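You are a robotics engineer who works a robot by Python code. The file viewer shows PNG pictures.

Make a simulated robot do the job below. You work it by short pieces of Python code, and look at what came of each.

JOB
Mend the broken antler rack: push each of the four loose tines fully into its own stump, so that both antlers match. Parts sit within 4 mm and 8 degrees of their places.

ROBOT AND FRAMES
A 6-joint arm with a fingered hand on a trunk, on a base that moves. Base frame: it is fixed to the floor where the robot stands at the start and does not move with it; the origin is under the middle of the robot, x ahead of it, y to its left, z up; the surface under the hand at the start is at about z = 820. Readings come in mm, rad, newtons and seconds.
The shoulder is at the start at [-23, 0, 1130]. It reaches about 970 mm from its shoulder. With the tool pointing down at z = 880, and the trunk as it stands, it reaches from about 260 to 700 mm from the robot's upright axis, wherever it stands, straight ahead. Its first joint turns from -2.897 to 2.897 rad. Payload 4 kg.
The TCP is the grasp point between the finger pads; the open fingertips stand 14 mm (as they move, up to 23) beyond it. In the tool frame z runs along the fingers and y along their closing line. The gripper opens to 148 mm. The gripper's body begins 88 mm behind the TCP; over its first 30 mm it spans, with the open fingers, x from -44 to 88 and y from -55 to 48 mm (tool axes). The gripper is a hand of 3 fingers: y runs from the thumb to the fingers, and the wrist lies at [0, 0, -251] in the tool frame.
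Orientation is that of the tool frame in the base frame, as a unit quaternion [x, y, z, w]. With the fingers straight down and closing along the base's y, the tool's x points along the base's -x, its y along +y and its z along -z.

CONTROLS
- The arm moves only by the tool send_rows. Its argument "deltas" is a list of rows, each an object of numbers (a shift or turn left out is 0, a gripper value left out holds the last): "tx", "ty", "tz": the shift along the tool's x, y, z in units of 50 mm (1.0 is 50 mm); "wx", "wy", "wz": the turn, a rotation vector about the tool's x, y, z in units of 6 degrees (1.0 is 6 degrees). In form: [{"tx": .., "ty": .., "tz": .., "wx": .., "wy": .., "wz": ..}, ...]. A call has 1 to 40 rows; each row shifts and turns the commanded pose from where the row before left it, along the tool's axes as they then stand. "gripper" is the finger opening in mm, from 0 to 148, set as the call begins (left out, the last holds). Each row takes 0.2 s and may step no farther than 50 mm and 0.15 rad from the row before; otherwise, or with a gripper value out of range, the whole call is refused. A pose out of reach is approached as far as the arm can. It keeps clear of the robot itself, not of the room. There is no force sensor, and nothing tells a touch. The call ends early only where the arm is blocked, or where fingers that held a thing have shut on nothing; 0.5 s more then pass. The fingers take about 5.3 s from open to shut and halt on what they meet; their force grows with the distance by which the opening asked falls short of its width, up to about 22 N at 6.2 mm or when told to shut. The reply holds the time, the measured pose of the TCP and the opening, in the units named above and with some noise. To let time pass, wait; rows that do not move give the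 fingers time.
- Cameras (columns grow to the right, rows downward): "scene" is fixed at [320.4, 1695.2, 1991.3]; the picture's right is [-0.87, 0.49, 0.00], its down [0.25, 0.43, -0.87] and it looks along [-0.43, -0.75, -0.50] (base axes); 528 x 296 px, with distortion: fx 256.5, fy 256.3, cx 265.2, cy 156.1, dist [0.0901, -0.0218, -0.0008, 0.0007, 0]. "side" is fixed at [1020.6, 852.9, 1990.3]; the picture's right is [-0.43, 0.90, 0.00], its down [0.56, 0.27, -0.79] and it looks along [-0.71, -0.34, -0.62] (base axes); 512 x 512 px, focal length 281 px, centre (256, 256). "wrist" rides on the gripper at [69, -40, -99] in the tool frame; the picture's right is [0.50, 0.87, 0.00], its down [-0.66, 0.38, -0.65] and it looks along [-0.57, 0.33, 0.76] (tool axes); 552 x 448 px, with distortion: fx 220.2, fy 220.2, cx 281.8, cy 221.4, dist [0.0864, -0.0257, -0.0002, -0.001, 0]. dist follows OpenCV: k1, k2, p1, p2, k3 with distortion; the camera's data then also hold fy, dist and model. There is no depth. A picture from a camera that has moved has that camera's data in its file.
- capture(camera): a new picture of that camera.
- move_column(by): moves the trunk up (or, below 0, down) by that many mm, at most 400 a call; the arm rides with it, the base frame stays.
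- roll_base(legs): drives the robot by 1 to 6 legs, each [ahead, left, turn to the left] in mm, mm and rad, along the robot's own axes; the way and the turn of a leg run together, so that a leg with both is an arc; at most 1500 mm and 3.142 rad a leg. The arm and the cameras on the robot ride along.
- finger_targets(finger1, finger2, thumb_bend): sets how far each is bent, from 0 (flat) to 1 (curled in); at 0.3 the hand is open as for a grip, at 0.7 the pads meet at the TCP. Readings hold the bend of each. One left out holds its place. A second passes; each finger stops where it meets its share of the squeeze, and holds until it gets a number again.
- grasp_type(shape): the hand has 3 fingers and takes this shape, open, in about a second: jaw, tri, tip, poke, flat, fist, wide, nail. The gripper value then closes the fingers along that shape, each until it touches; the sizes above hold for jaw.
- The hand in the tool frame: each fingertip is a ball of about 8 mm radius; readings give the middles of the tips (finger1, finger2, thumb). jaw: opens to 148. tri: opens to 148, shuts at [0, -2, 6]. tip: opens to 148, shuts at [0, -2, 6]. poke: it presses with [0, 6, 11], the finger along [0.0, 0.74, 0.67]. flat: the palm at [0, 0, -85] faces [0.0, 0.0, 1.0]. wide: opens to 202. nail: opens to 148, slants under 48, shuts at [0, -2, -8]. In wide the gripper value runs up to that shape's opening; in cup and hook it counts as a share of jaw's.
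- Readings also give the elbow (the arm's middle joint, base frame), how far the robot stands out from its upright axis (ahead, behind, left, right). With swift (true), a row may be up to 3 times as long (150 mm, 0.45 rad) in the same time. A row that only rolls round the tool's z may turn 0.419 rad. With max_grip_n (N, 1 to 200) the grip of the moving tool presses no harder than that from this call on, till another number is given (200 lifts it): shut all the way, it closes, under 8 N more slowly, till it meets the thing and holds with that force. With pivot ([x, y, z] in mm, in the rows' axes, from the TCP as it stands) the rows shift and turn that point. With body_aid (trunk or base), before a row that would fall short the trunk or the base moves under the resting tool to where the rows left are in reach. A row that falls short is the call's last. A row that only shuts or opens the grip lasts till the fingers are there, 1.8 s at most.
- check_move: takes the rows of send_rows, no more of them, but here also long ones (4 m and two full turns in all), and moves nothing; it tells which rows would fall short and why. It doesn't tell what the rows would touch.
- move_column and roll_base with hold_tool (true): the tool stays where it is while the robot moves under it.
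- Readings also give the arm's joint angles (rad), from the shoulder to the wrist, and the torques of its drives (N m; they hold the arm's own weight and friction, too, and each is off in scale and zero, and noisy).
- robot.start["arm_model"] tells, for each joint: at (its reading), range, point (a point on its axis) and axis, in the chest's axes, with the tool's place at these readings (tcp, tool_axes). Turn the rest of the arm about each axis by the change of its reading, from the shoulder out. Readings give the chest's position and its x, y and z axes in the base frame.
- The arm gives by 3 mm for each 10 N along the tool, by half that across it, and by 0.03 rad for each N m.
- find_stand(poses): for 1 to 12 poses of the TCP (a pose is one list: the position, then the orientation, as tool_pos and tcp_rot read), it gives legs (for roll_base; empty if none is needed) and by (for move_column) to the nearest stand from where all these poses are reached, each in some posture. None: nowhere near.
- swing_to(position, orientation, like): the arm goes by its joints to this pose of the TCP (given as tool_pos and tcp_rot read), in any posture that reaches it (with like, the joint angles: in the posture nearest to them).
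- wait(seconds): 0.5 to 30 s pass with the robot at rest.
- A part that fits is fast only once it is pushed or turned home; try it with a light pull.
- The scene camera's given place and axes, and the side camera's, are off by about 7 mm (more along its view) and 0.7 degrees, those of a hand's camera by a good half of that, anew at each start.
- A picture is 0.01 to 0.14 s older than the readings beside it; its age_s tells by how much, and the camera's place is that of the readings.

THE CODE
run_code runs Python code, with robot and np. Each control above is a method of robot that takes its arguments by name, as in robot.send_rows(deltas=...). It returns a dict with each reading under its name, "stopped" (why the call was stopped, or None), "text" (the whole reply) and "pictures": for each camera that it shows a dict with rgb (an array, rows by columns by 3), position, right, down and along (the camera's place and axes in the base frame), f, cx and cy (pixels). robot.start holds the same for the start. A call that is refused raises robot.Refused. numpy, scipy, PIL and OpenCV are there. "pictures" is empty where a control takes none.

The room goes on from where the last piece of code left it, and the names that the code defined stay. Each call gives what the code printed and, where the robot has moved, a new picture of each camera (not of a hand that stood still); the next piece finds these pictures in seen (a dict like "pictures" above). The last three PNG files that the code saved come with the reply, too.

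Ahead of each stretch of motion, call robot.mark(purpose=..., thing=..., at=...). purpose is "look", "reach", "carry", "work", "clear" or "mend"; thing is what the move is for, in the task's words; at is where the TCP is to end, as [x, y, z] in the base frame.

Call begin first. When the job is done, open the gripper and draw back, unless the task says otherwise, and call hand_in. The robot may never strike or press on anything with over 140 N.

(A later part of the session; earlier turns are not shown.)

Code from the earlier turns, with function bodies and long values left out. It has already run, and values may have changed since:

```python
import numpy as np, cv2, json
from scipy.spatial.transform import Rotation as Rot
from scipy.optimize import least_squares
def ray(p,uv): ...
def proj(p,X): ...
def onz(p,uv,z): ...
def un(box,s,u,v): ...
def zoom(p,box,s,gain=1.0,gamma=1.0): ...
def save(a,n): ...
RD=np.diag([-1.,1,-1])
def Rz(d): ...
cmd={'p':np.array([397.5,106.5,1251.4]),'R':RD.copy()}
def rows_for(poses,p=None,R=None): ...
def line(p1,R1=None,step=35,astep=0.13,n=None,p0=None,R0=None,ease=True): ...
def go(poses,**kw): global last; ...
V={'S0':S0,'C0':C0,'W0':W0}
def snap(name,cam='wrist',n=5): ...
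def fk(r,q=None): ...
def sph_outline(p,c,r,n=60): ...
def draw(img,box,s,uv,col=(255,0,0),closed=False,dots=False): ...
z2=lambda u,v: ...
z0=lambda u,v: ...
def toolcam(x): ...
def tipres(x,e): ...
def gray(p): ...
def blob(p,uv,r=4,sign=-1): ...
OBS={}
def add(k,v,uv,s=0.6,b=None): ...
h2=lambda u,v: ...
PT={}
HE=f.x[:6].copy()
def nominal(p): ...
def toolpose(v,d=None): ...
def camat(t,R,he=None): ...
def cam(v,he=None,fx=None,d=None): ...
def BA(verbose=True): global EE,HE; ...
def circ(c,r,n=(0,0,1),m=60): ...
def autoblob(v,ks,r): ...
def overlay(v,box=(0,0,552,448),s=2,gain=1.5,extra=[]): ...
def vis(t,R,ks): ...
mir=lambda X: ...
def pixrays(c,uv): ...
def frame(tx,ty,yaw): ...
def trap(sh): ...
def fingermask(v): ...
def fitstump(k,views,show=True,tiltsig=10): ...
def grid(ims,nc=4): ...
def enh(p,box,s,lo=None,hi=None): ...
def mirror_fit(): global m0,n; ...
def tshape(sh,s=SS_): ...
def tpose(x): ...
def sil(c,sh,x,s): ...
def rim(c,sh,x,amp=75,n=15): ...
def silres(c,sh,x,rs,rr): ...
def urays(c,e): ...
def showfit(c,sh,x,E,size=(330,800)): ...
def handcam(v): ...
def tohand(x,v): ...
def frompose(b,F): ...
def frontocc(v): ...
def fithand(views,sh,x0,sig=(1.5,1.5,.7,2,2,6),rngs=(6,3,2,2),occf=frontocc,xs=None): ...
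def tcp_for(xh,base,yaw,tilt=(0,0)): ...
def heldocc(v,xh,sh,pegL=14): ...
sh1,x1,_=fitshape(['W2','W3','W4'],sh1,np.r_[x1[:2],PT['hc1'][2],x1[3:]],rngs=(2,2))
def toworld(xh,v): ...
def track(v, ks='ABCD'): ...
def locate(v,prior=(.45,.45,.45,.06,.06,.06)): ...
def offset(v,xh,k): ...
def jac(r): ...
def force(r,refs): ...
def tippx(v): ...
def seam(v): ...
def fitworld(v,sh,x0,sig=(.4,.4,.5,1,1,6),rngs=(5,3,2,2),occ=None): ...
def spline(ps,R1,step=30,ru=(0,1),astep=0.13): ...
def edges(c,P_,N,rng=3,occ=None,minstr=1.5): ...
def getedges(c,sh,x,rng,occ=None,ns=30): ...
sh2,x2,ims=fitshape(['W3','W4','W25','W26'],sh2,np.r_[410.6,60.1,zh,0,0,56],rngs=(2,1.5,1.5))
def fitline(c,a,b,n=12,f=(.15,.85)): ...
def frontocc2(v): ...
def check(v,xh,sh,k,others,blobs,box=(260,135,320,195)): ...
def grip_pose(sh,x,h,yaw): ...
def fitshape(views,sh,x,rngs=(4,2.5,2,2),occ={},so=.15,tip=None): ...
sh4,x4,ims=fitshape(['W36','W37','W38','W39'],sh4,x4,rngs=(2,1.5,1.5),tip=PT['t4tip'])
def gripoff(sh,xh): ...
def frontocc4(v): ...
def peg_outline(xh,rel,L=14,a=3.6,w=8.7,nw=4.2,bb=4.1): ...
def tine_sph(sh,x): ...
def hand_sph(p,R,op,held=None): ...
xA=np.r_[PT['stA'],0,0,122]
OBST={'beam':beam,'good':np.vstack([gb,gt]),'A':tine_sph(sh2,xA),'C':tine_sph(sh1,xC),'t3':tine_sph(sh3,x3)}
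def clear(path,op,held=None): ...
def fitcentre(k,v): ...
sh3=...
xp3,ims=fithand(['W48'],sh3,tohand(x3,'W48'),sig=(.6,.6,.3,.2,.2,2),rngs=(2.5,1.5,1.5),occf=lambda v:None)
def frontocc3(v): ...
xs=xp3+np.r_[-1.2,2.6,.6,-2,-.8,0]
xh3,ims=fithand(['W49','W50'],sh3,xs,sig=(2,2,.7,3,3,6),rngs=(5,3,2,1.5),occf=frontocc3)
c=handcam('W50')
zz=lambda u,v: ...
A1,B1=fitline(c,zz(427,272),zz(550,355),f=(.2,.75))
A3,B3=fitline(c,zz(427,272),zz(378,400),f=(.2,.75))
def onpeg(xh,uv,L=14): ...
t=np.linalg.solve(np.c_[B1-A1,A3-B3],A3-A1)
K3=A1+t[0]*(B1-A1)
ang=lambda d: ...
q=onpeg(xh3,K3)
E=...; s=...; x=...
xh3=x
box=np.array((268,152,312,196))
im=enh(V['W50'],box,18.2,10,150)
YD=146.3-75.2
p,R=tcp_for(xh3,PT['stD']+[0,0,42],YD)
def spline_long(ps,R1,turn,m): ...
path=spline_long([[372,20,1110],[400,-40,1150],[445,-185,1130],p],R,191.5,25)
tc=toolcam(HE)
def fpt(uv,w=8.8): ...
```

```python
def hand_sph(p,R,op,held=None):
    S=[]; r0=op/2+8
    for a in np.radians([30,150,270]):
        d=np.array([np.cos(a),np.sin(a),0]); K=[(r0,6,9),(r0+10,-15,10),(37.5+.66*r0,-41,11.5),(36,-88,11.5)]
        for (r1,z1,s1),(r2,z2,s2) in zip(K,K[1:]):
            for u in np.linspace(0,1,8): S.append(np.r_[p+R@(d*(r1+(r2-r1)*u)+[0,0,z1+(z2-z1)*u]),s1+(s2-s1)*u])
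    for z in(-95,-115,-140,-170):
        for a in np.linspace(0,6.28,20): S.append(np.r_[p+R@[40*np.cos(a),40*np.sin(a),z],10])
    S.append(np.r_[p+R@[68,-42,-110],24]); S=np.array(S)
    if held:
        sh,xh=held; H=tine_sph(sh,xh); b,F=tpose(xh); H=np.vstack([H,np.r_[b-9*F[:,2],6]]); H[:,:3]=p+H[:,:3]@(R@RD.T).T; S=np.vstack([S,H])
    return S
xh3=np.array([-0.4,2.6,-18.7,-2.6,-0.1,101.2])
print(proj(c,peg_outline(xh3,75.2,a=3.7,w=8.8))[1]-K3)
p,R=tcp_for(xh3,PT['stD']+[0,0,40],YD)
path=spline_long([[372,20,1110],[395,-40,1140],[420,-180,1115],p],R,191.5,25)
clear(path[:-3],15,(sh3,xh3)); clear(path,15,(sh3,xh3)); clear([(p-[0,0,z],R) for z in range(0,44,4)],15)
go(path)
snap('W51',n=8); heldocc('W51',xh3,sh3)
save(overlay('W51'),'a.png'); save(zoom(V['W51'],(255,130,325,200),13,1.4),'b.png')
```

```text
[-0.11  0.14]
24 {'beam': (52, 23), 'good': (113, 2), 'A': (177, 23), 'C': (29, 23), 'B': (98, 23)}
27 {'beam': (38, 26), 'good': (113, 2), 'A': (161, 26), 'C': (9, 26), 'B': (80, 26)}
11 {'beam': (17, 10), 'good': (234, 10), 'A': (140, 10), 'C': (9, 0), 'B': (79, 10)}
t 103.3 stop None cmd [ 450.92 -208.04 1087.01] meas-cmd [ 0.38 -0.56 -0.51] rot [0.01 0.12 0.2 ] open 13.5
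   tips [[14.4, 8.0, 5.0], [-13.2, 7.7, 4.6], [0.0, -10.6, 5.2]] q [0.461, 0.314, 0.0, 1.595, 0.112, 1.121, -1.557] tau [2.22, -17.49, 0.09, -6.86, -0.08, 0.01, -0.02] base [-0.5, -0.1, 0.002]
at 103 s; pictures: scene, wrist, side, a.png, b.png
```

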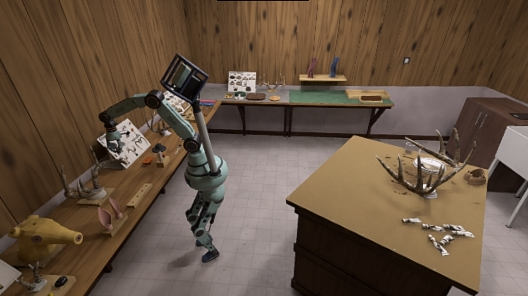

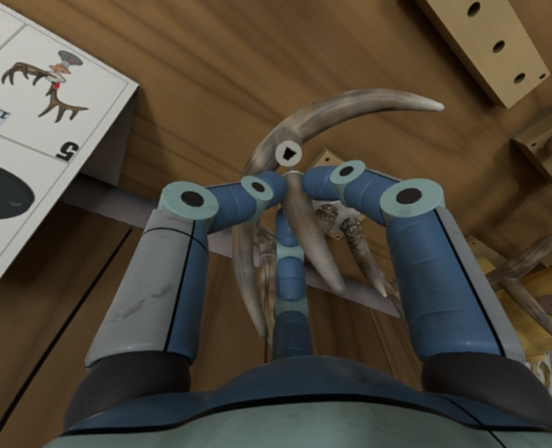

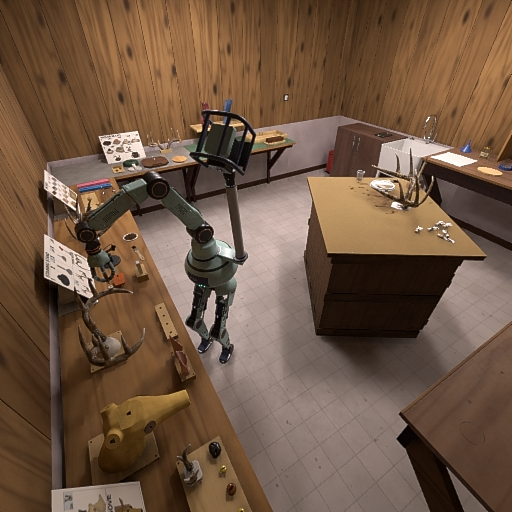

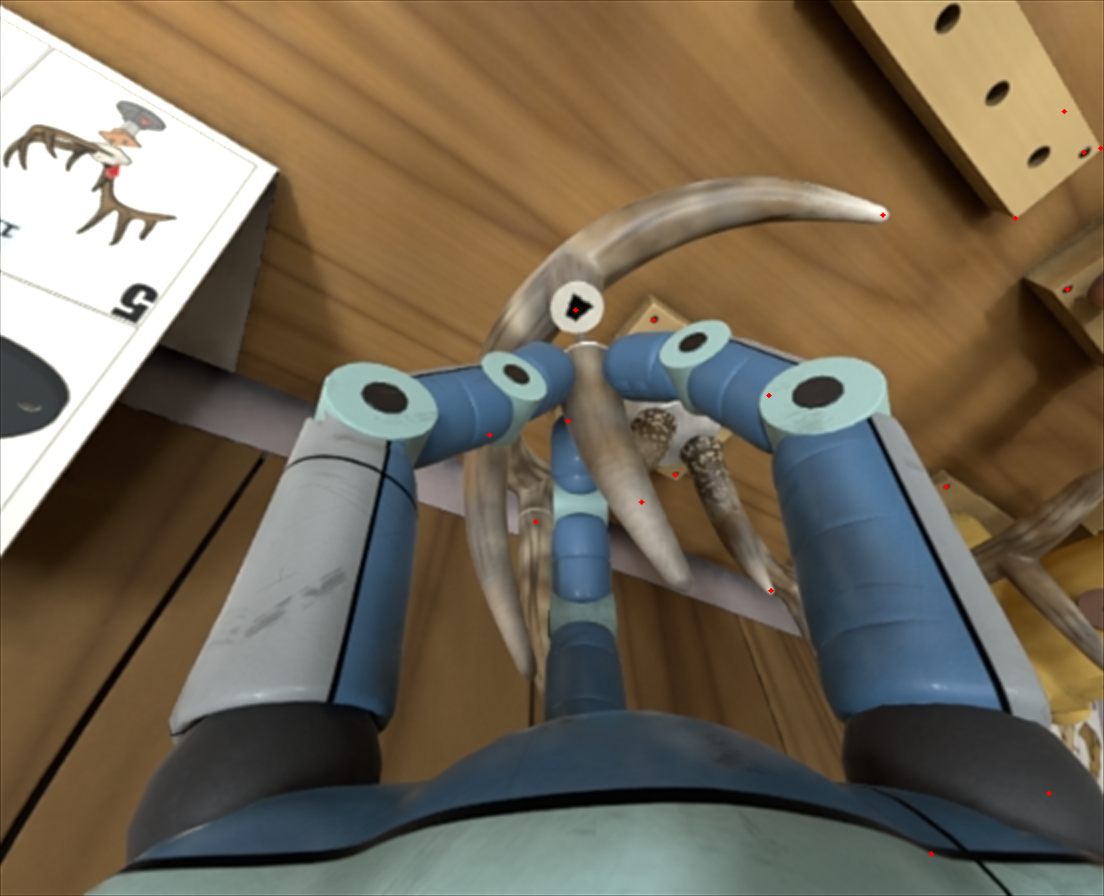

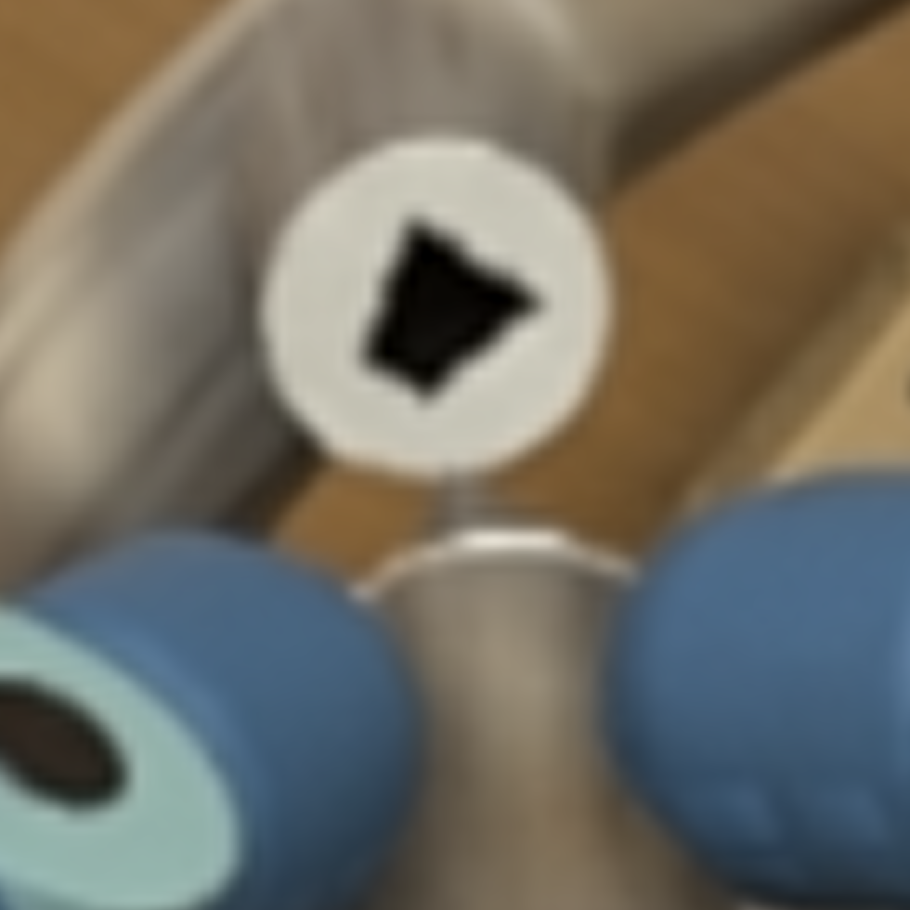

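```python
BD={'escrew':4.5,'hscrew':5}
autoblob('W51',['pSW','escrew','hscrew'],{'pSW':3.2,**BD}); track('W51','D'); add('beamtip','W51',h2(882,214),.6); locate('W51')
o=offset('W51',xh3,'D'); o[:2]-=(onz(cam('W51'),OBS['stD']['W51'][0],PT['stD'][2])-PT['stD'])[:2]; print(o)
go(line(cmd['p']-o+[0,0,17.3],step=7))
o=check('W52',xh3,sh3,'D','D',{'escrew':4.5},box=(265,145,320,200))
```

```text
pSW [326.38 159.49] [ 0.39 -0.26]
escrew [533.26 144.01] [0.05 0.23]
hscrew [541.43  75.72] [0.69 0.61]
D W51 off [-0.48  0.56  0.  ]
W51 ['hscrew', 'escrew', 'pSW', 'stD', 'beamtip'] dev [ 0.25 -0.49  0.38 -0.07 -0.    0.1 ] res [-1.44 -1.51  0.9   0.27 -0.27  0.53 -0.28  0.46  1.55  0.18] tool-cmd [0.94 0.11 0.26] fk-cmd [-0.48  0.55  0.61]
tine foot - stump [ 0.91  0.1  40.26] tilt,yaw [-0.04  0.04 71.4 ]
[ 0.96  0.07 40.26]
t 104.6 stop None cmd [ 449.95 -208.11 1064.06] meas-cmd [ 0.05 -1.09  0.94] rot [0.01 0.12 0.2 ] open 13.5
   tips [[14.4, 8.0, 5.0], [-13.2, 7.7, 4.6], [0.0, -10.6, 5.2]] q [0.459, 0.333, 0.0, 1.634, 0.115, 1.061, -1.56] tau [2.27, -17.59, 0.09, -7.15, -0.11, 0.05, -0.06] base [-0.5, -0.1, 0.002]
D W52 off [-1.2 -0.2  0. ]
escrew [547.27 151.54] [-0.87 -0.57]
W52 ['escrew', 'stD'] dev [0.63 0.1  0.92 0.05 0.   0.04] res [ 0.4  -0.07 -0.08  0.44] tool-cmd [0.72 0.07 1.14] fk-cmd [-0.16  0.48  1.02]
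tine foot - stump [-0.26 -0.02 18.18] tilt,yaw [-0.08  0.04 71.3 ]
at 105 s; pictures: scene, wrist, side, a.png
```

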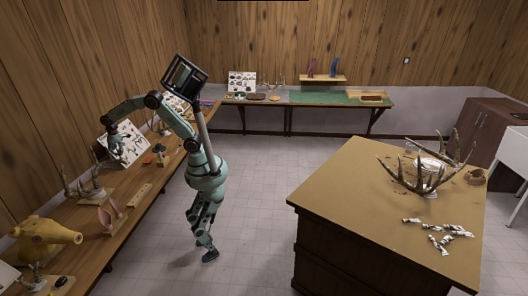

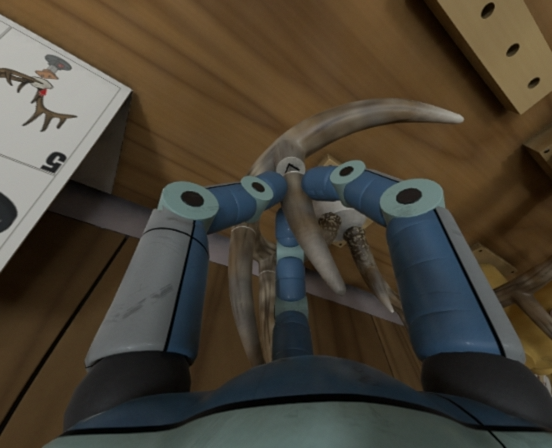

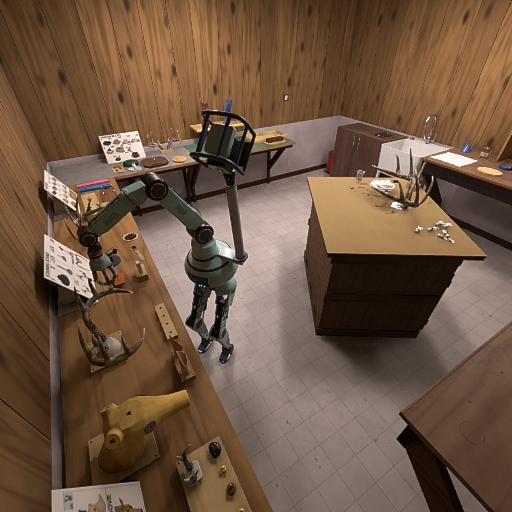

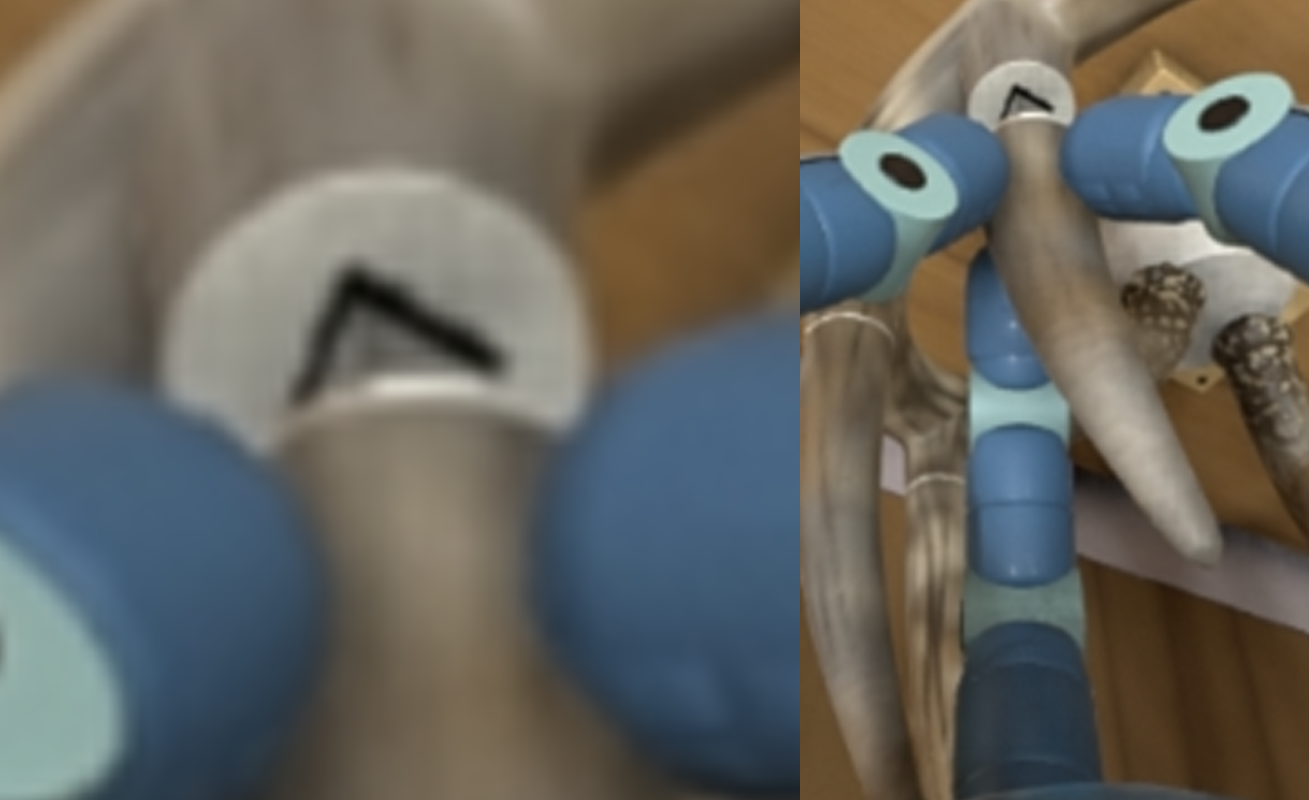

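```python
robot.mark(purpose='work',thing='push the last tine into its stump',at=[450.9,-208,1047])
refs=[V['W51']['rd'],V['W52']['rd']]; z_seat=cmd['p'][2]-o[2]
a=cmd['p']+[.25,0,-2.2]
r=go(line(a,n=1)+line(a-[0,0,8],p0=a,step=2,ease=False)); F=force(r,refs); print('F',F)
snap('W53'); ims=[zoom(V['W53'],(265,145,320,200),10,1.4)]
if F[2]>-2.2:
    refs.append(r); e=np.r_[cmd['p'][:2],z_seat-8]
    r=go(line(e,step=2.7,ease=False)+line(e,p0=e,n=1)); print('F',force(r,refs))
    snap('W54'); offset('W54',xh3,'D'); ims.append(zoom(V['W54'],(265,145,320,200),10,1.4))
save(np.hstack(ims),'a.png')
```

```text
t 106.1 stop None cmd [ 450.2  -208.11 1053.86] meas-cmd [-0.8   0.81  1.44] rot [0.01 0.12 0.2 ] open 12.9
   tips [[14.4, 8.0, 5.0], [-13.2, 7.7, 4.6], [0.1, -11.0, 6.5]] q [0.457, 0.346, 0.0, 1.644, 0.115, 1.04, -1.56] tau [1.09, -17.83, 0.17, -7.23, 0.21, -0.15, -0.08] base [-0.5, -0.1, 0.002]
F [1.32 0.99 0.1 ]
t 107.7 stop None cmd [ 450.2  -208.11 1037.88] meas-cmd [-0.7  -0.29  9.02] rot [-0.08 -0.22  0.19] open 13.7
   tips [[14.4, 8.0, 5.0], [-13.2, 6.9, 5.2], [1.1, -11.2, 5.6]] q [0.456, 0.356, 0.0, 1.658, 0.117, 1.012, -1.562] tau [0.02, -8.32, 0.14, -2.5, 0.41, -0.37, -0.04] base [-0.5, -0.1, 0.002]
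F [  2.64   1.61 -17.88]
tine foot - stump [-0.19  0.03 -1.1 ] tilt,yaw [-0.11 -0.13 71.3 ]
at 108 s; pictures: scene, wrist, side, a.png
```

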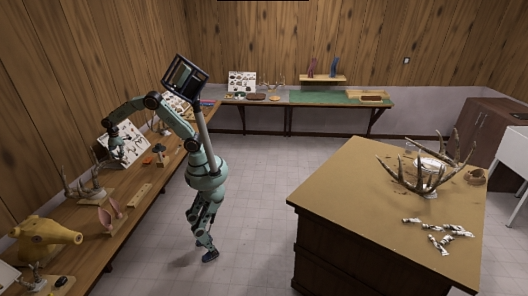

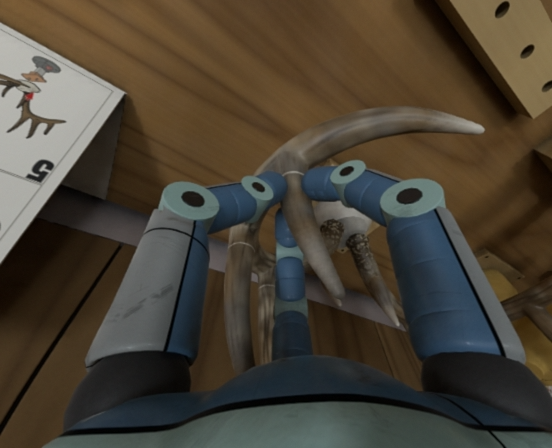

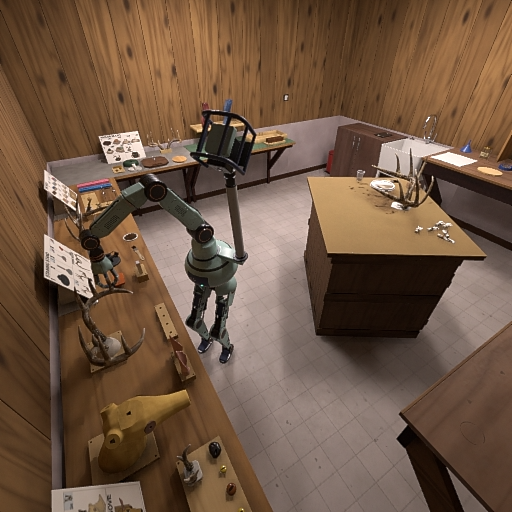

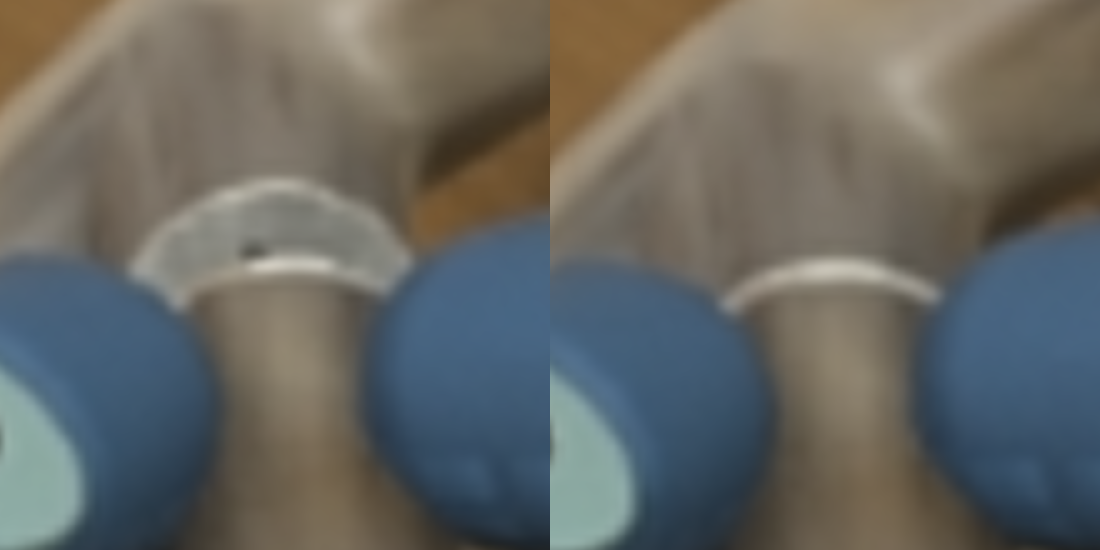

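```python
OBST['D']=tine_sph(sh3,np.r_[PT['stD'],0,0,71]); OBST['C']=tine_sph(sh1,np.r_[PT['stC'],0,0,84])
p0=np.array([450.2,-208.1,1044.5]); R=cmd['R']
for op in(34,40):
  for d in([-6,14,75],[-10,20,75],[-14,22,70],[-20,32,70]):
    print(op,d,end=' '); clear([(p0+[.7,0,1]+np.array(d)*[u*u,u*u,u],R) for u in np.linspace(0,1.15,24)],op)
```

```text
34 [-6, 14, 75] 24 {'beam': (16, 0), 'good': (229, 0), 'A': (135, 0), 'C': (8, 10), 'B': (72, 0), 'D': (5, 0)}
34 [-10, 20, 75] 24 {'beam': (16, 0), 'good': (229, 0), 'A': (135, 0), 'C': (9, 7), 'B': (72, 0), 'D': (2, 17)}
34 [-14, 22, 70] 24 {'beam': (16, 0), 'good': (229, 0), 'A': (135, 0), 'C': (10, 5), 'B': (72, 0), 'D': (-3, 18)}
34 [-20, 32, 70] 24 {'beam': (16, 0), 'good': (229, 0), 'A': (135, 0), 'C': (10, 3), 'B': (72, 0), 'D': (-4, 16)}
40 [-6, 14, 75] 24 {'beam': (16, 0), 'good': (228, 0), 'A': (133, 0), 'C': (7, 10), 'B': (70, 0), 'D': (8, 0)}
40 [-10, 20, 75] 24 {'beam': (16, 0), 'good': (228, 0), 'A': (133, 0), 'C': (8, 7), 'B': (70, 0), 'D': (4, 17)}
40 [-14, 22, 70] 24 {'beam': (16, 0), 'good': (228, 0), 'A': (133, 0), 'C': (9, 6), 'B': (70, 0), 'D': (0, 18)}
40 [-20, 32, 70] 24 {'beam': (16, 0), 'good': (228, 0), 'A': (133, 0), 'C': (10, 3), 'B': (70, 0), 'D': (-1, 17)}
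at 108 s; pictures: none, as the robot has not moved
```

```python
r=go(line(p0,n=3,ease=False)); print('F',force(r,refs))
d=np.array([-5,13,82]); us=np.cumsum([.5,1,1,1,1,1,1,.5])/7
path=line(p0,n=2)+[(p0+d*[u**1.7,u**1.7,u],R) for u in us]; clear(path,38)
robot.mark(purpose='clear',thing='last tine in its stump',at=[380,-90,1215])
go(path,gripper=38)
snap('W55',n=8); save(overlay('W55'),'a.png'); save(zoom(V['W55'],(200,110,400,310),5,1.4),'b.png')
for k,sh,x in(('A',sh2,xA),('B',sh4,np.r_[PT['stB'],0,0,94]),('C',sh1,np.r_[PT['stC'],0,0,81]),('D',sh3,np.r_[PT['stD'],0,0,71])): PT['_tip'+k]=tine_sph(sh,x)[-1,:3]
```

```text
t 108.6 stop None cmd [ 450.2 -208.1 1044.5] meas-cmd [-0.2 -0.4  1.7] rot [-0.05 -0.1   0.19] open 14.3
   tips [[14.4, 8.0, 5.0], [-13.2, 6.9, 5.2], [1.1, -11.2, 5.6]] q [0.457, 0.353, 0.0, 1.658, 0.119, 1.018, -1.566] tau [1.56, -14.9, -0.2, -5.67, -0.09, 0.19, -0.04] base [-0.5, -0.1, 0.002]
F [-0.76  0.23 -4.6 ]
10 {'beam': (15, 0), 'good': (228, 0), 'A': (134, 0), 'C': (8, 5), 'B': (72, 0), 'D': (7, 0)}
t 111.7 stop None cmd [ 445.2 -195.1 1126.5] meas-cmd [ 1.1 -0.8 -0.5] rot [-0.1   0.14  0.31] open 39.9
   tips [[23.7, 13.4, 5.9], [-22.8, 13.7, 6.4], [-0.8, -26.7, 5.6]] q [0.445, 0.253, 0.0, 1.573, 0.105, 1.203, -1.529] tau [2.29, -16.92, -0.16, -7.51, -0.07, -0.03, -0.06] base [-0.5, -0.1, 0.002]
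at 112 s; pictures: scene, wrist, side, a.png, b.png
```

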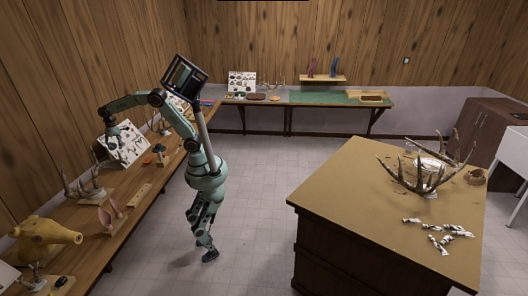

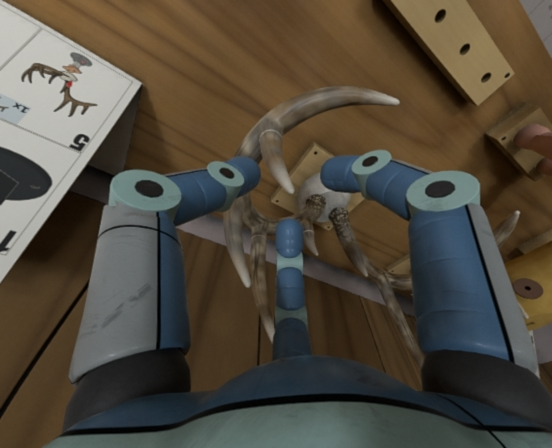

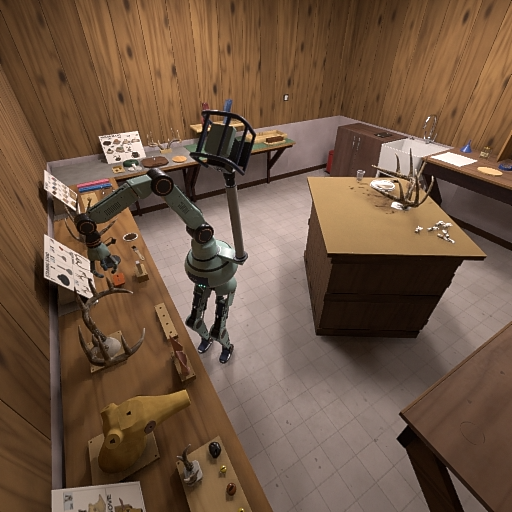

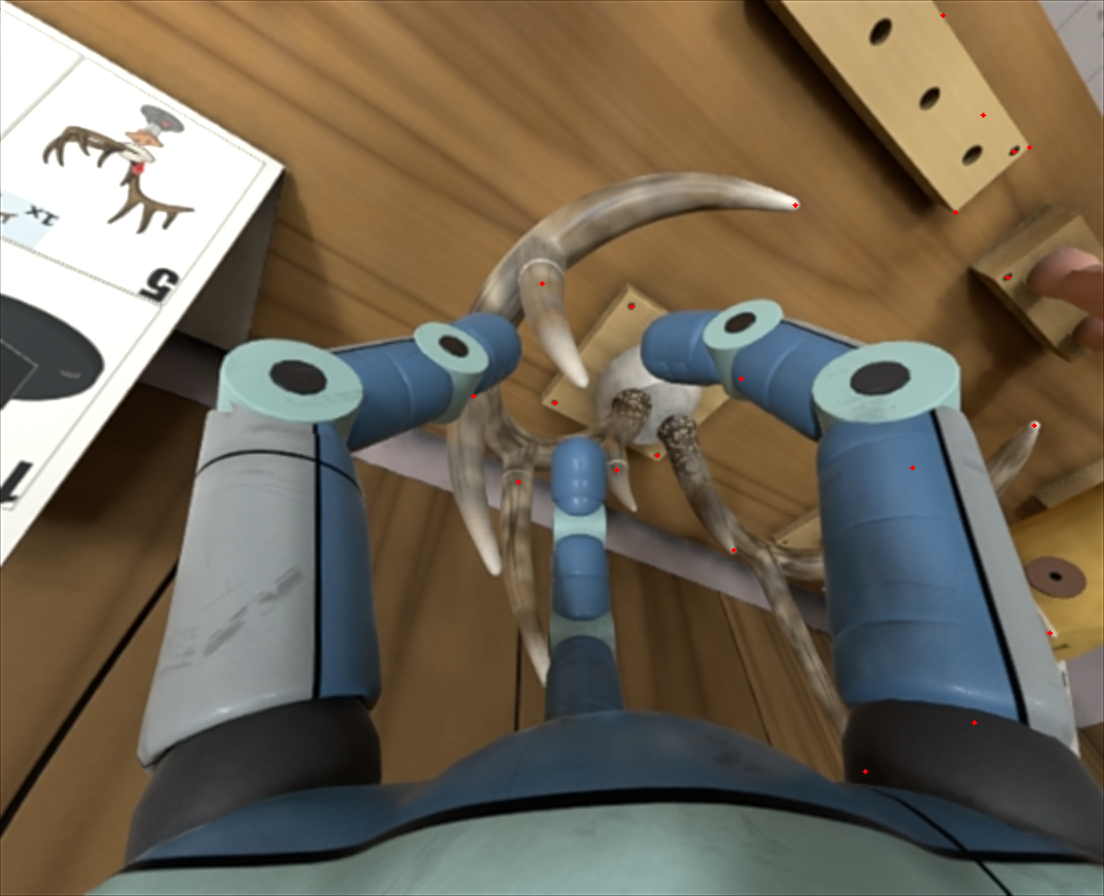

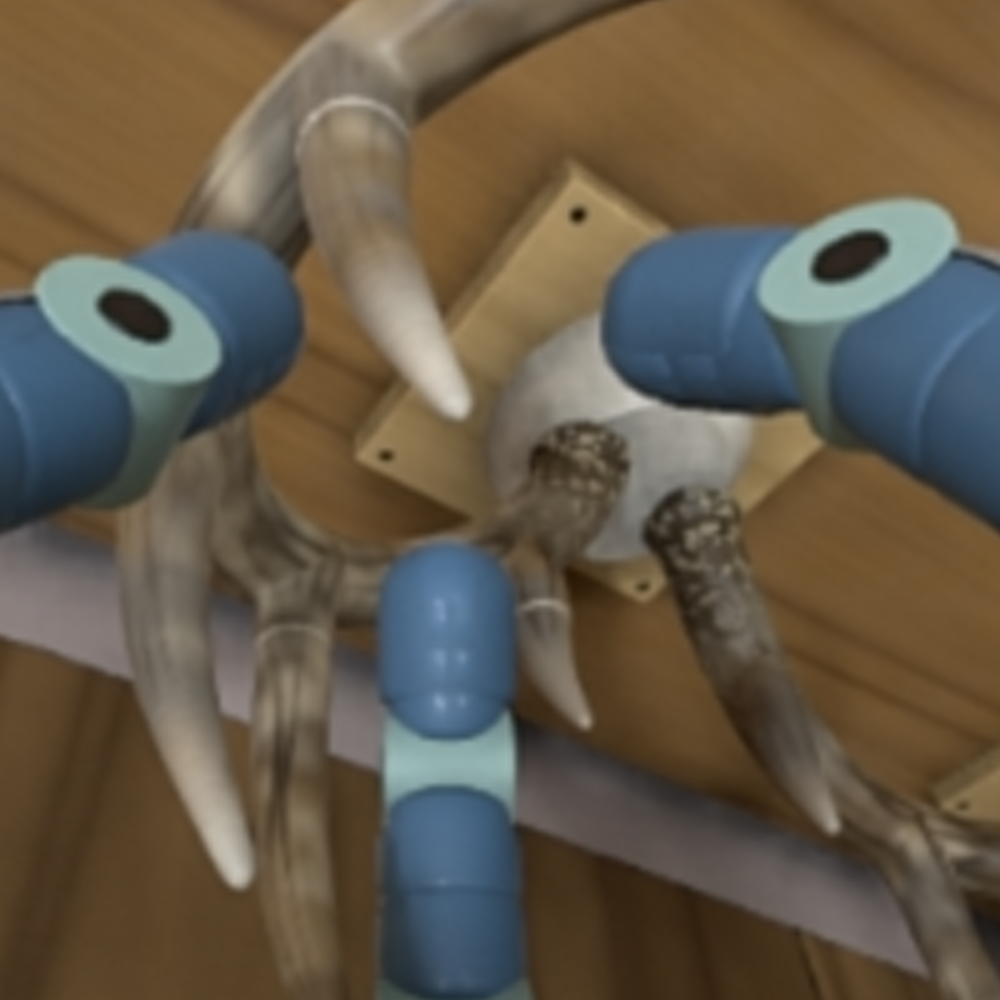

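```python
mask=np.zeros((448,552),np.uint8)
for pg in ([(80,110),(112,90),(152,115),(140,200),(185,350),(190,378),(60,440),(48,190)],[(430,115),(470,90),(510,115),(552,170),(552,448),(420,380),(455,200)],[(275,268),(298,268),(308,358),(272,358)],[(40,448),(190,385),(290,355),(420,385),(552,448)]): cv2.fillPoly(mask,[np.array(pg)],1)
dm=cv2.distanceTransform(np.pad(1-mask,1),cv2.DIST_L2,3)[1:-1,1:-1]
ks=['stA','stB','stC','stD','_tipA','_tipB','_tipC','_tipD','g1tip','g2tip','g3tip','g4tip']; best=[]
for x in(380,410,440):
  for y in(-150,-120,-90,-60,-30):
    for z in(1220,1250,1280):
      for yw in(-20,-30,-40,-50):
        s=vis([x,y,z],Rz(yw)@RD,ks); best.append((len(s.split())-np.linalg.norm(np.array([x,y,z])-cmd['p'])/1000-abs(yw+30)/500,x,y,z,yw,s))
best.sort(reverse=True); print(*best[:3],sep='\n')
_,x,y,z,yw,_=best[0]
path=line([x,y,z],Rz(yw)@RD,step=20)
for i in range(4): clear(path[i:i+1],40+14*(i+1))
txt=robot.check_move(deltas=rows_for(path))['text']; print(txt)
```

```text
(np.float64(11.879961256254491), 440, -120, 1220, -30, 'stA(268,205;63) stB(221,205;76) stC(196,163;47) stD(215,116;59) _tipA(270,218;50) _tipB(219,272;53) _tipC(188,211;43) _tipD(214,144;63) g1tip(316,240;34) g2tip(354,321;47) g3tip(401,305;32) g4tip(431,268;10)')
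(np.float64(11.877414111742011), 380, -150, 1220, -30, 'stA(283,228;39) stB(243,230;50) stC(225,198;80) stD(245,163;95) _tipA(287,241;26) _tipB(248,298;25) _tipC(226,248;55) _tipD(250,194;82) g1tip(327,260;31) g2tip(364,337;34) g3tip(407,322;24) g4tip(434,289;4)')
(np.float64(11.876061075626117), 440, -150, 1220, -20, 'stA(266,204;65) stB(222,197;78) stC(206,151;56) stD(237,108;84) _tipA(269,217;51) _tipB(221,266;52) _tipC(202,200;59) _tipD(241,136;88) g1tip(309,245;27) g2tip(338,326;32) g3tip(382,315;49) g4tip(412,284;26)')
1 {'beam': (104, 0), 'good': (251, 0), 'A': (170, 0), 'C': (32, 0), 'B': (78, 0), 'D': (25, 0)}
1 {'beam': (117, 0), 'good': (247, 0), 'A': (171, 0), 'C': (41, 0), 'B': (79, 0), 'D': (41, 0)}
1 {'beam': (130, 0), 'good': (244, 0), 'A': (174, 0), 'C': (52, 0), 'B': (84, 0), 'D': (57, 0)}
1 {'beam': (143, 0), 'good': (242, 0), 'A': (179, 0), 'C': (65, 0), 'B': (88, 0), 'D': (69, 0)}
every row is in reach
fingertips at the last pose, as now bent (base frame): [[426.0, -96.0, 1214.0], [467.0, -119.0, 1214.0], [427.0, -143.0, 1214.0]]
at 112 s; pictures: scene, wrist, side
```

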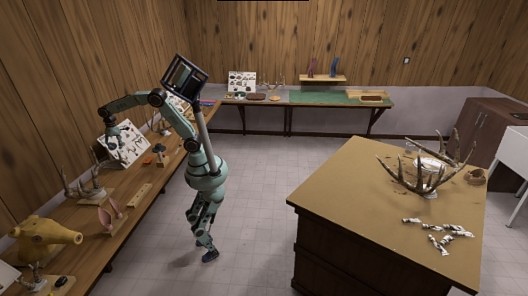

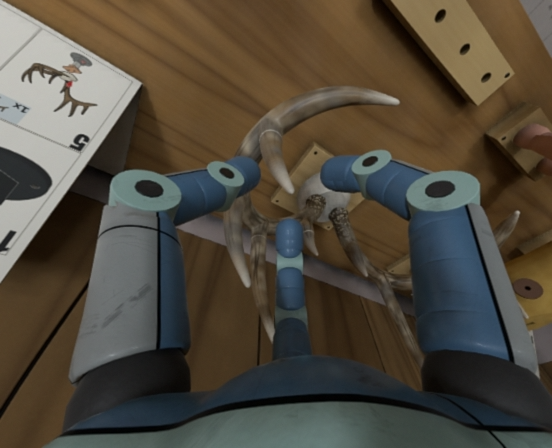

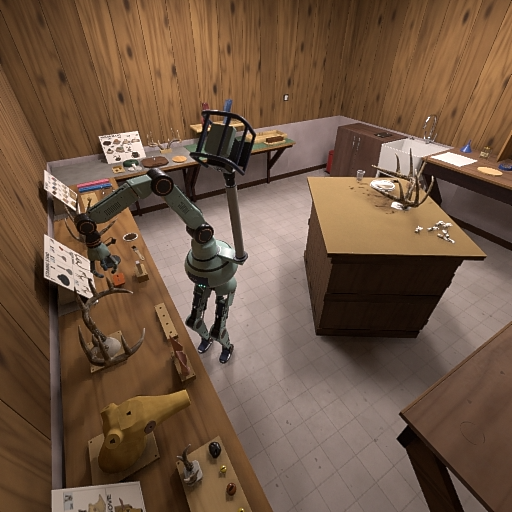

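```python
e=[415,-100,1250]; print(vis(e,Rz(-30)@RD,ks))
robot.mark(purpose='clear',thing='mended antler rack',at=e)
go(line(e,Rz(-30)@RD,step=17),gripper=148)
snap('W56',n=10); snap('S56','side',8); snap('C56','scene',8)
save(zoom(V['W56'],(165,90,465,350),4,1.5),'a.png')
save(np.hstack([zoom(V['S56'],(60,250,170,390),6,1.4),zoom(V['C56'],(50,125,142,218),9.04,1.6)[:840]]),'b.png')
for v in('W55','W56'):
    c=cam(v); print(v,{k:proj(c,PT[k]).round(1).tolist() for k in ks[4:]})
```

```text
stA(259,206;66) stB(216,206;71) stC(192,169;45) stD(209,129;55) _tipA(261,218;55) _tipB(213,265;50) _tipC(185,211;39) _tipD(207,154;58) g1tip(304,238;31) g2tip(335,310;31) g3tip(378,296;56) g4tip(404,263;37)
t 114.3 stop None cmd [ 415. -100. 1250.] meas-cmd [-1.3  0.6  1.4] rot [0.25 0.05 0.09] open 147.0
   tips [[70.8, 40.9, 6.4], [-71.9, 41.0, 5.7], [0.3, -82.2, 5.7]] q [0.257, 0.047, 0.0, 1.484, 0.037, 1.489, -1.304] tau [1.86, -13.23, 0.33, -8.16, -0.1, 0.12, -0.09] base [-0.5, -0.1, 0.002]
W55 {'_tipA': [316.6, 253.7], '_tipB': [281.5, 353.8], '_tipC': [249.5, 283.4], '_tipD': [291.6, 190.5], 'g1tip': [366.5, 274.6], 'g2tip': [432.2, 385.3], 'g3tip': [486.7, 360.9], 'g4tip': [524.5, 316.1]}
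W56 {'_tipA': [260.3, 218.3], '_tipB': [212.3, 265.3], '_tipC': [184.7, 212.0], '_tipD': [206.8, 155.2], 'g1tip': [302.9, 238.3], 'g2tip': [334.6, 309.7], 'g3tip': [377.2, 295.6], 'g4tip': [402.9, 262.7]}
at 114 s; pictures: scene, wrist, side, a.png, b.png
```

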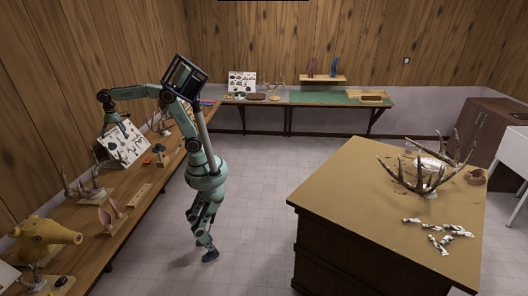

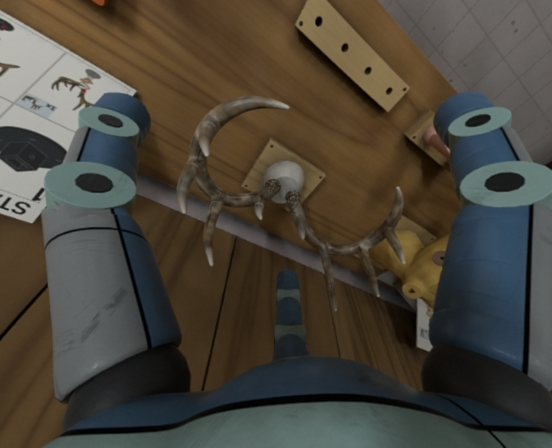

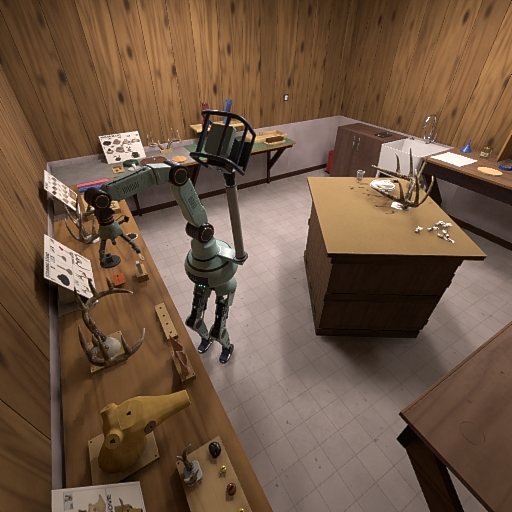

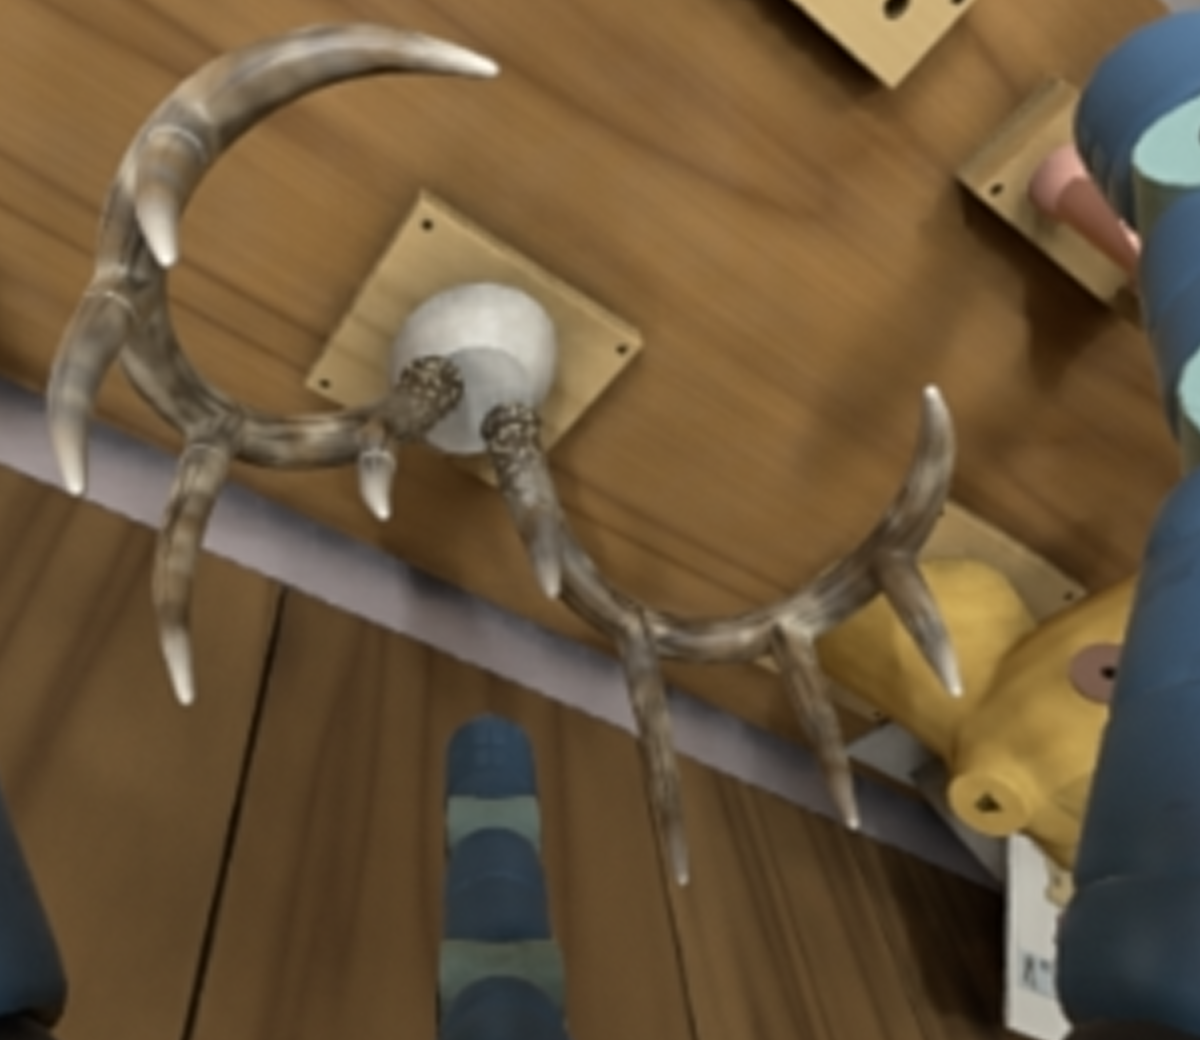

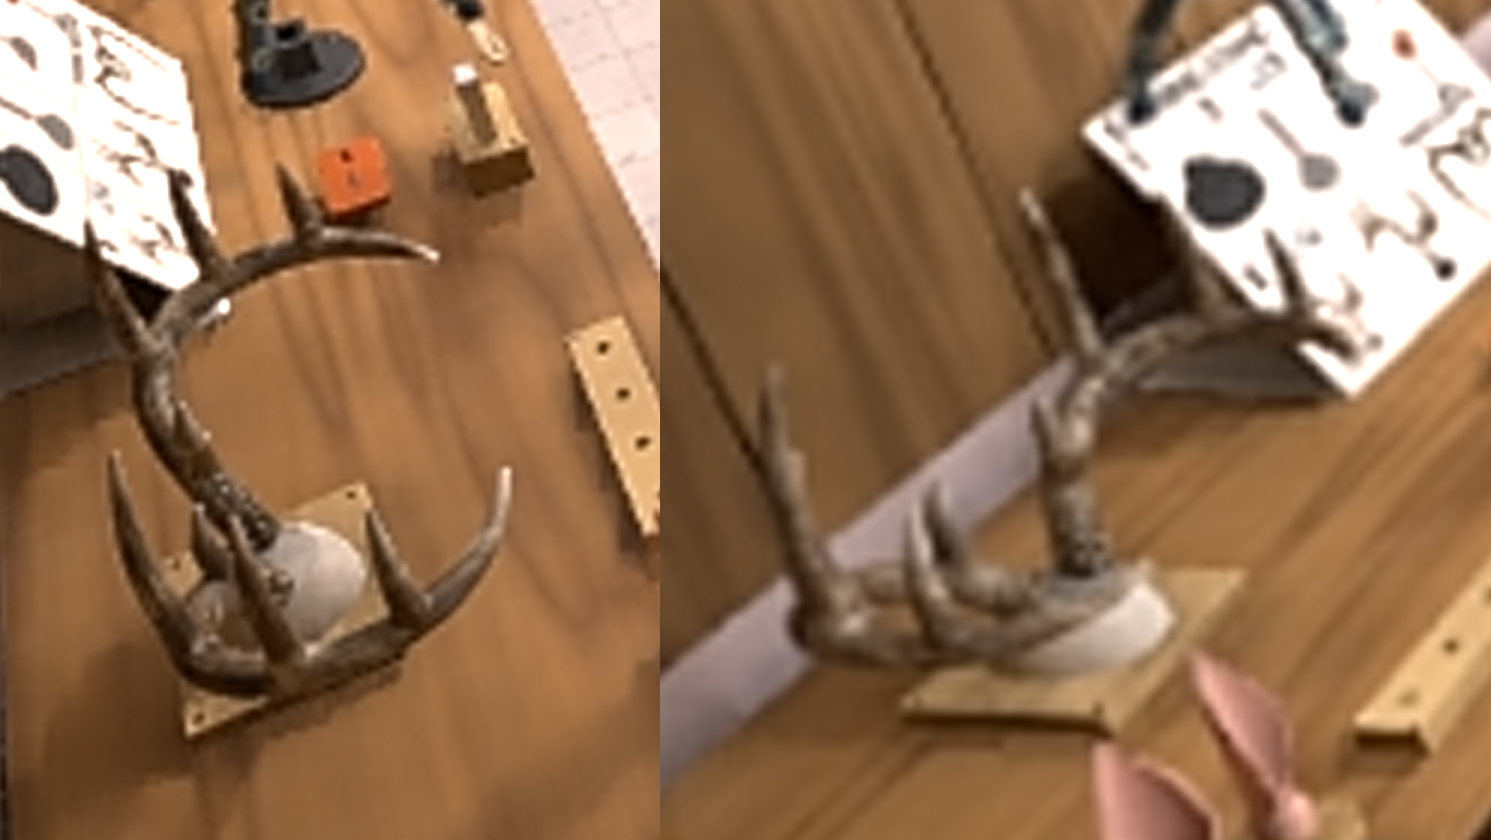

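```python
z5=lambda u,v:un((200,110),5,u,v); z6=lambda u,v:un((165,90),4,u,v)
autoblob('W55',['pSW','pSE','pNE','escrew','hscrew'],{'pSW':3.2,'pSE':2.6,'pNE':2.2,'escrew':4,'hscrew':4.5})
autoblob('W56',['pSW','pSE','pNW','escrew','hscrew','fscrew'],{'pSW':3,'pSE':2.6,'pNW':3,'escrew':3,'hscrew':3.5,'fscrew':2.3})
for k,q in {'mA':(383,513),'mB':(186,696),'mC':(75,487),'mD':(167,259),'g1tip':(553,592),'g2tip':(683,879),'g3tip':(852,823),'g4tip':(955,690),'goodtip':(932,392),'beamtip':(492,69)}.items(): add(k,'W56',z6(*q),.35)
for k,q in {'mA':(585,722),'mC':(239,876),'mD':(458,406),'g1tip':(833,828)}.items(): add(k,'W55',z5(*q),.35)
add('g1tip','W51',h2(771,590),.5); add('mC','W51',h2(527,672),.7); add('mA','W35',un((250,115),10,425,572),.5)
add('mB','W46',(280.8,187.6),.7); add('mC','W23',(299.8,187.8),.7)
BA(False); mirror_fit()
for k,g in zip('ABCD',('g1tip','g2tip','g3tip','g4tip')):
    d=PT['m'+k]-PT['st'+k]; print(k,'tip - mirrored',PT['m'+k]-mir(PT[g]),'rel',d,'bend dir',ang(d))
ims=[]
for k,sh,y0,vs in(('B',sh4,94,['W46','W56']),('C',sh1,81,['W23','W51','W55']),('D',sh3,71,['W55'])):
    for v in vs:
        x,im=fitworld(v,sh,np.r_[PT['st'+k],0,0,y0],sig=(.4,.4,.5,.5,.5,8),rngs=(2.5,1.5,1.5),occ=fingermask(v)); ims.append(im[0][::2,::2])
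save(np.hstack(ims),'a.png')
```

```text
pSW [315.34 152.88] [-0.22 -0.34]
pSE [277.06 201.07] [-0.26 -0.45]
pNE [328.21 227.37] [-0.01 -0.49]
escrew [503.55 138.26] [-0.11 -0.2 ]
hscrew [506.5   75.29] [ 0.35 -0.21]
pSW [271.35 146.23] [-0.03 -0.45]
pSE [245.83 185.92] [-0.1 -0.4]
pNW [319.98 177.35] [ 0.07 -0.46]
escrew [413.46 137.4 ] [ 0.26 -0.49]
hscrew [403.89  89.54] [ 0.33 -0.46]
fscrew [399.21 218.53] [-3.32  0.41]
cost 159.55984925092335 761 HE [-7.54 -1.18 -1.55  0.47 -0.3  -0.23] [0.15 0.15 0.99 0.03 0.03 0.03] [-1.27  8.99  0.4 ] {'S': array([0.7 , 0.05, 2.26, 0.34, 0.07, 0.03]), 'C': array([ 3.06,  4.69, -1.4 ,  0.7 ,  0.6 ,  0.28])}
  big W56 fscrew [ 3.26 -0.54]
mirror yaw [np.float64(56.25225141805211), np.float64(56.023831625278824), np.float64(56.174265191770964)] [np.float64(279.5164195623885), np.float64(279.8287323914365), np.float64(279.7682829688669)]
g1tip [ 621.4  -140.98 1022.32] [-3.54  9.1  42.92] 9.759561981065358 111.2482696981254
g2tip [ 592.59 -199.41 1156.66] [ -2.58  26.35 139.92] 26.480221661796932 95.59328284426161
g3tip [ 515.71 -223.19 1133.52] [  3.35  20.68 104.05] 20.944834332648522 80.79575548570352
g4tip [ 456.68 -190.99 1099.18] [ 4.54 13.88 70.95] 14.608228746450797 71.87313986070018
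A tip - mirrored [-0.93 -2.7   0.95] rel [-4.47  6.39 43.87] bend dir 124.95913595394298
B tip - mirrored [-0.7  -2.43 -1.76] rel [ -3.28  23.92 138.16] bend dir 97.8128401154254
C tip - mirrored [-0.4  -1.45  0.3 ] rel [  2.95  19.23 104.35] bend dir 81.28968876445097
D tip - mirrored [-0.36 -0.44  0.84] rel [ 4.19 13.44 71.79] bend dir 72.69533414675536
W46 fit-prior [-0.12 -0.    0.29 -0.01  0.23  3.76] [0.2  0.38 0.56 0.2  0.27 1.28] rms 0.4647427099754302
W56 fit-prior [-0.17 -0.6  -0.01  0.19 -0.54  1.51] [0.44 0.41 0.48 0.24 0.67 3.7 ] rms 0.38927976979927603
W23 fit-prior [ 0.28 -0.03  0.29  0.46 -0.05  1.37] [0.2  0.37 0.53 0.24 0.35 1.6 ] rms 0.3785667237705143
W51 fit-prior [0.29 0.   0.06 0.81 0.14 5.85] [0.51 0.18 0.39 0.15 0.51 4.38] rms 0.5057254132468496
W55 fit-prior [ 0.13  0.02  0.58  0.72 -0.03  4.07] [0.41 0.2  0.61 0.15 0.48 3.47] rms 0.2886434538877334
W55 fit-prior [-0.04 -0.17  0.12  0.24 -0.19  1.02] [0.34 0.16 0.45 0.25 0.48 2.29] rms 0.30457041670502444
at 114 s; pictures: a.png
```

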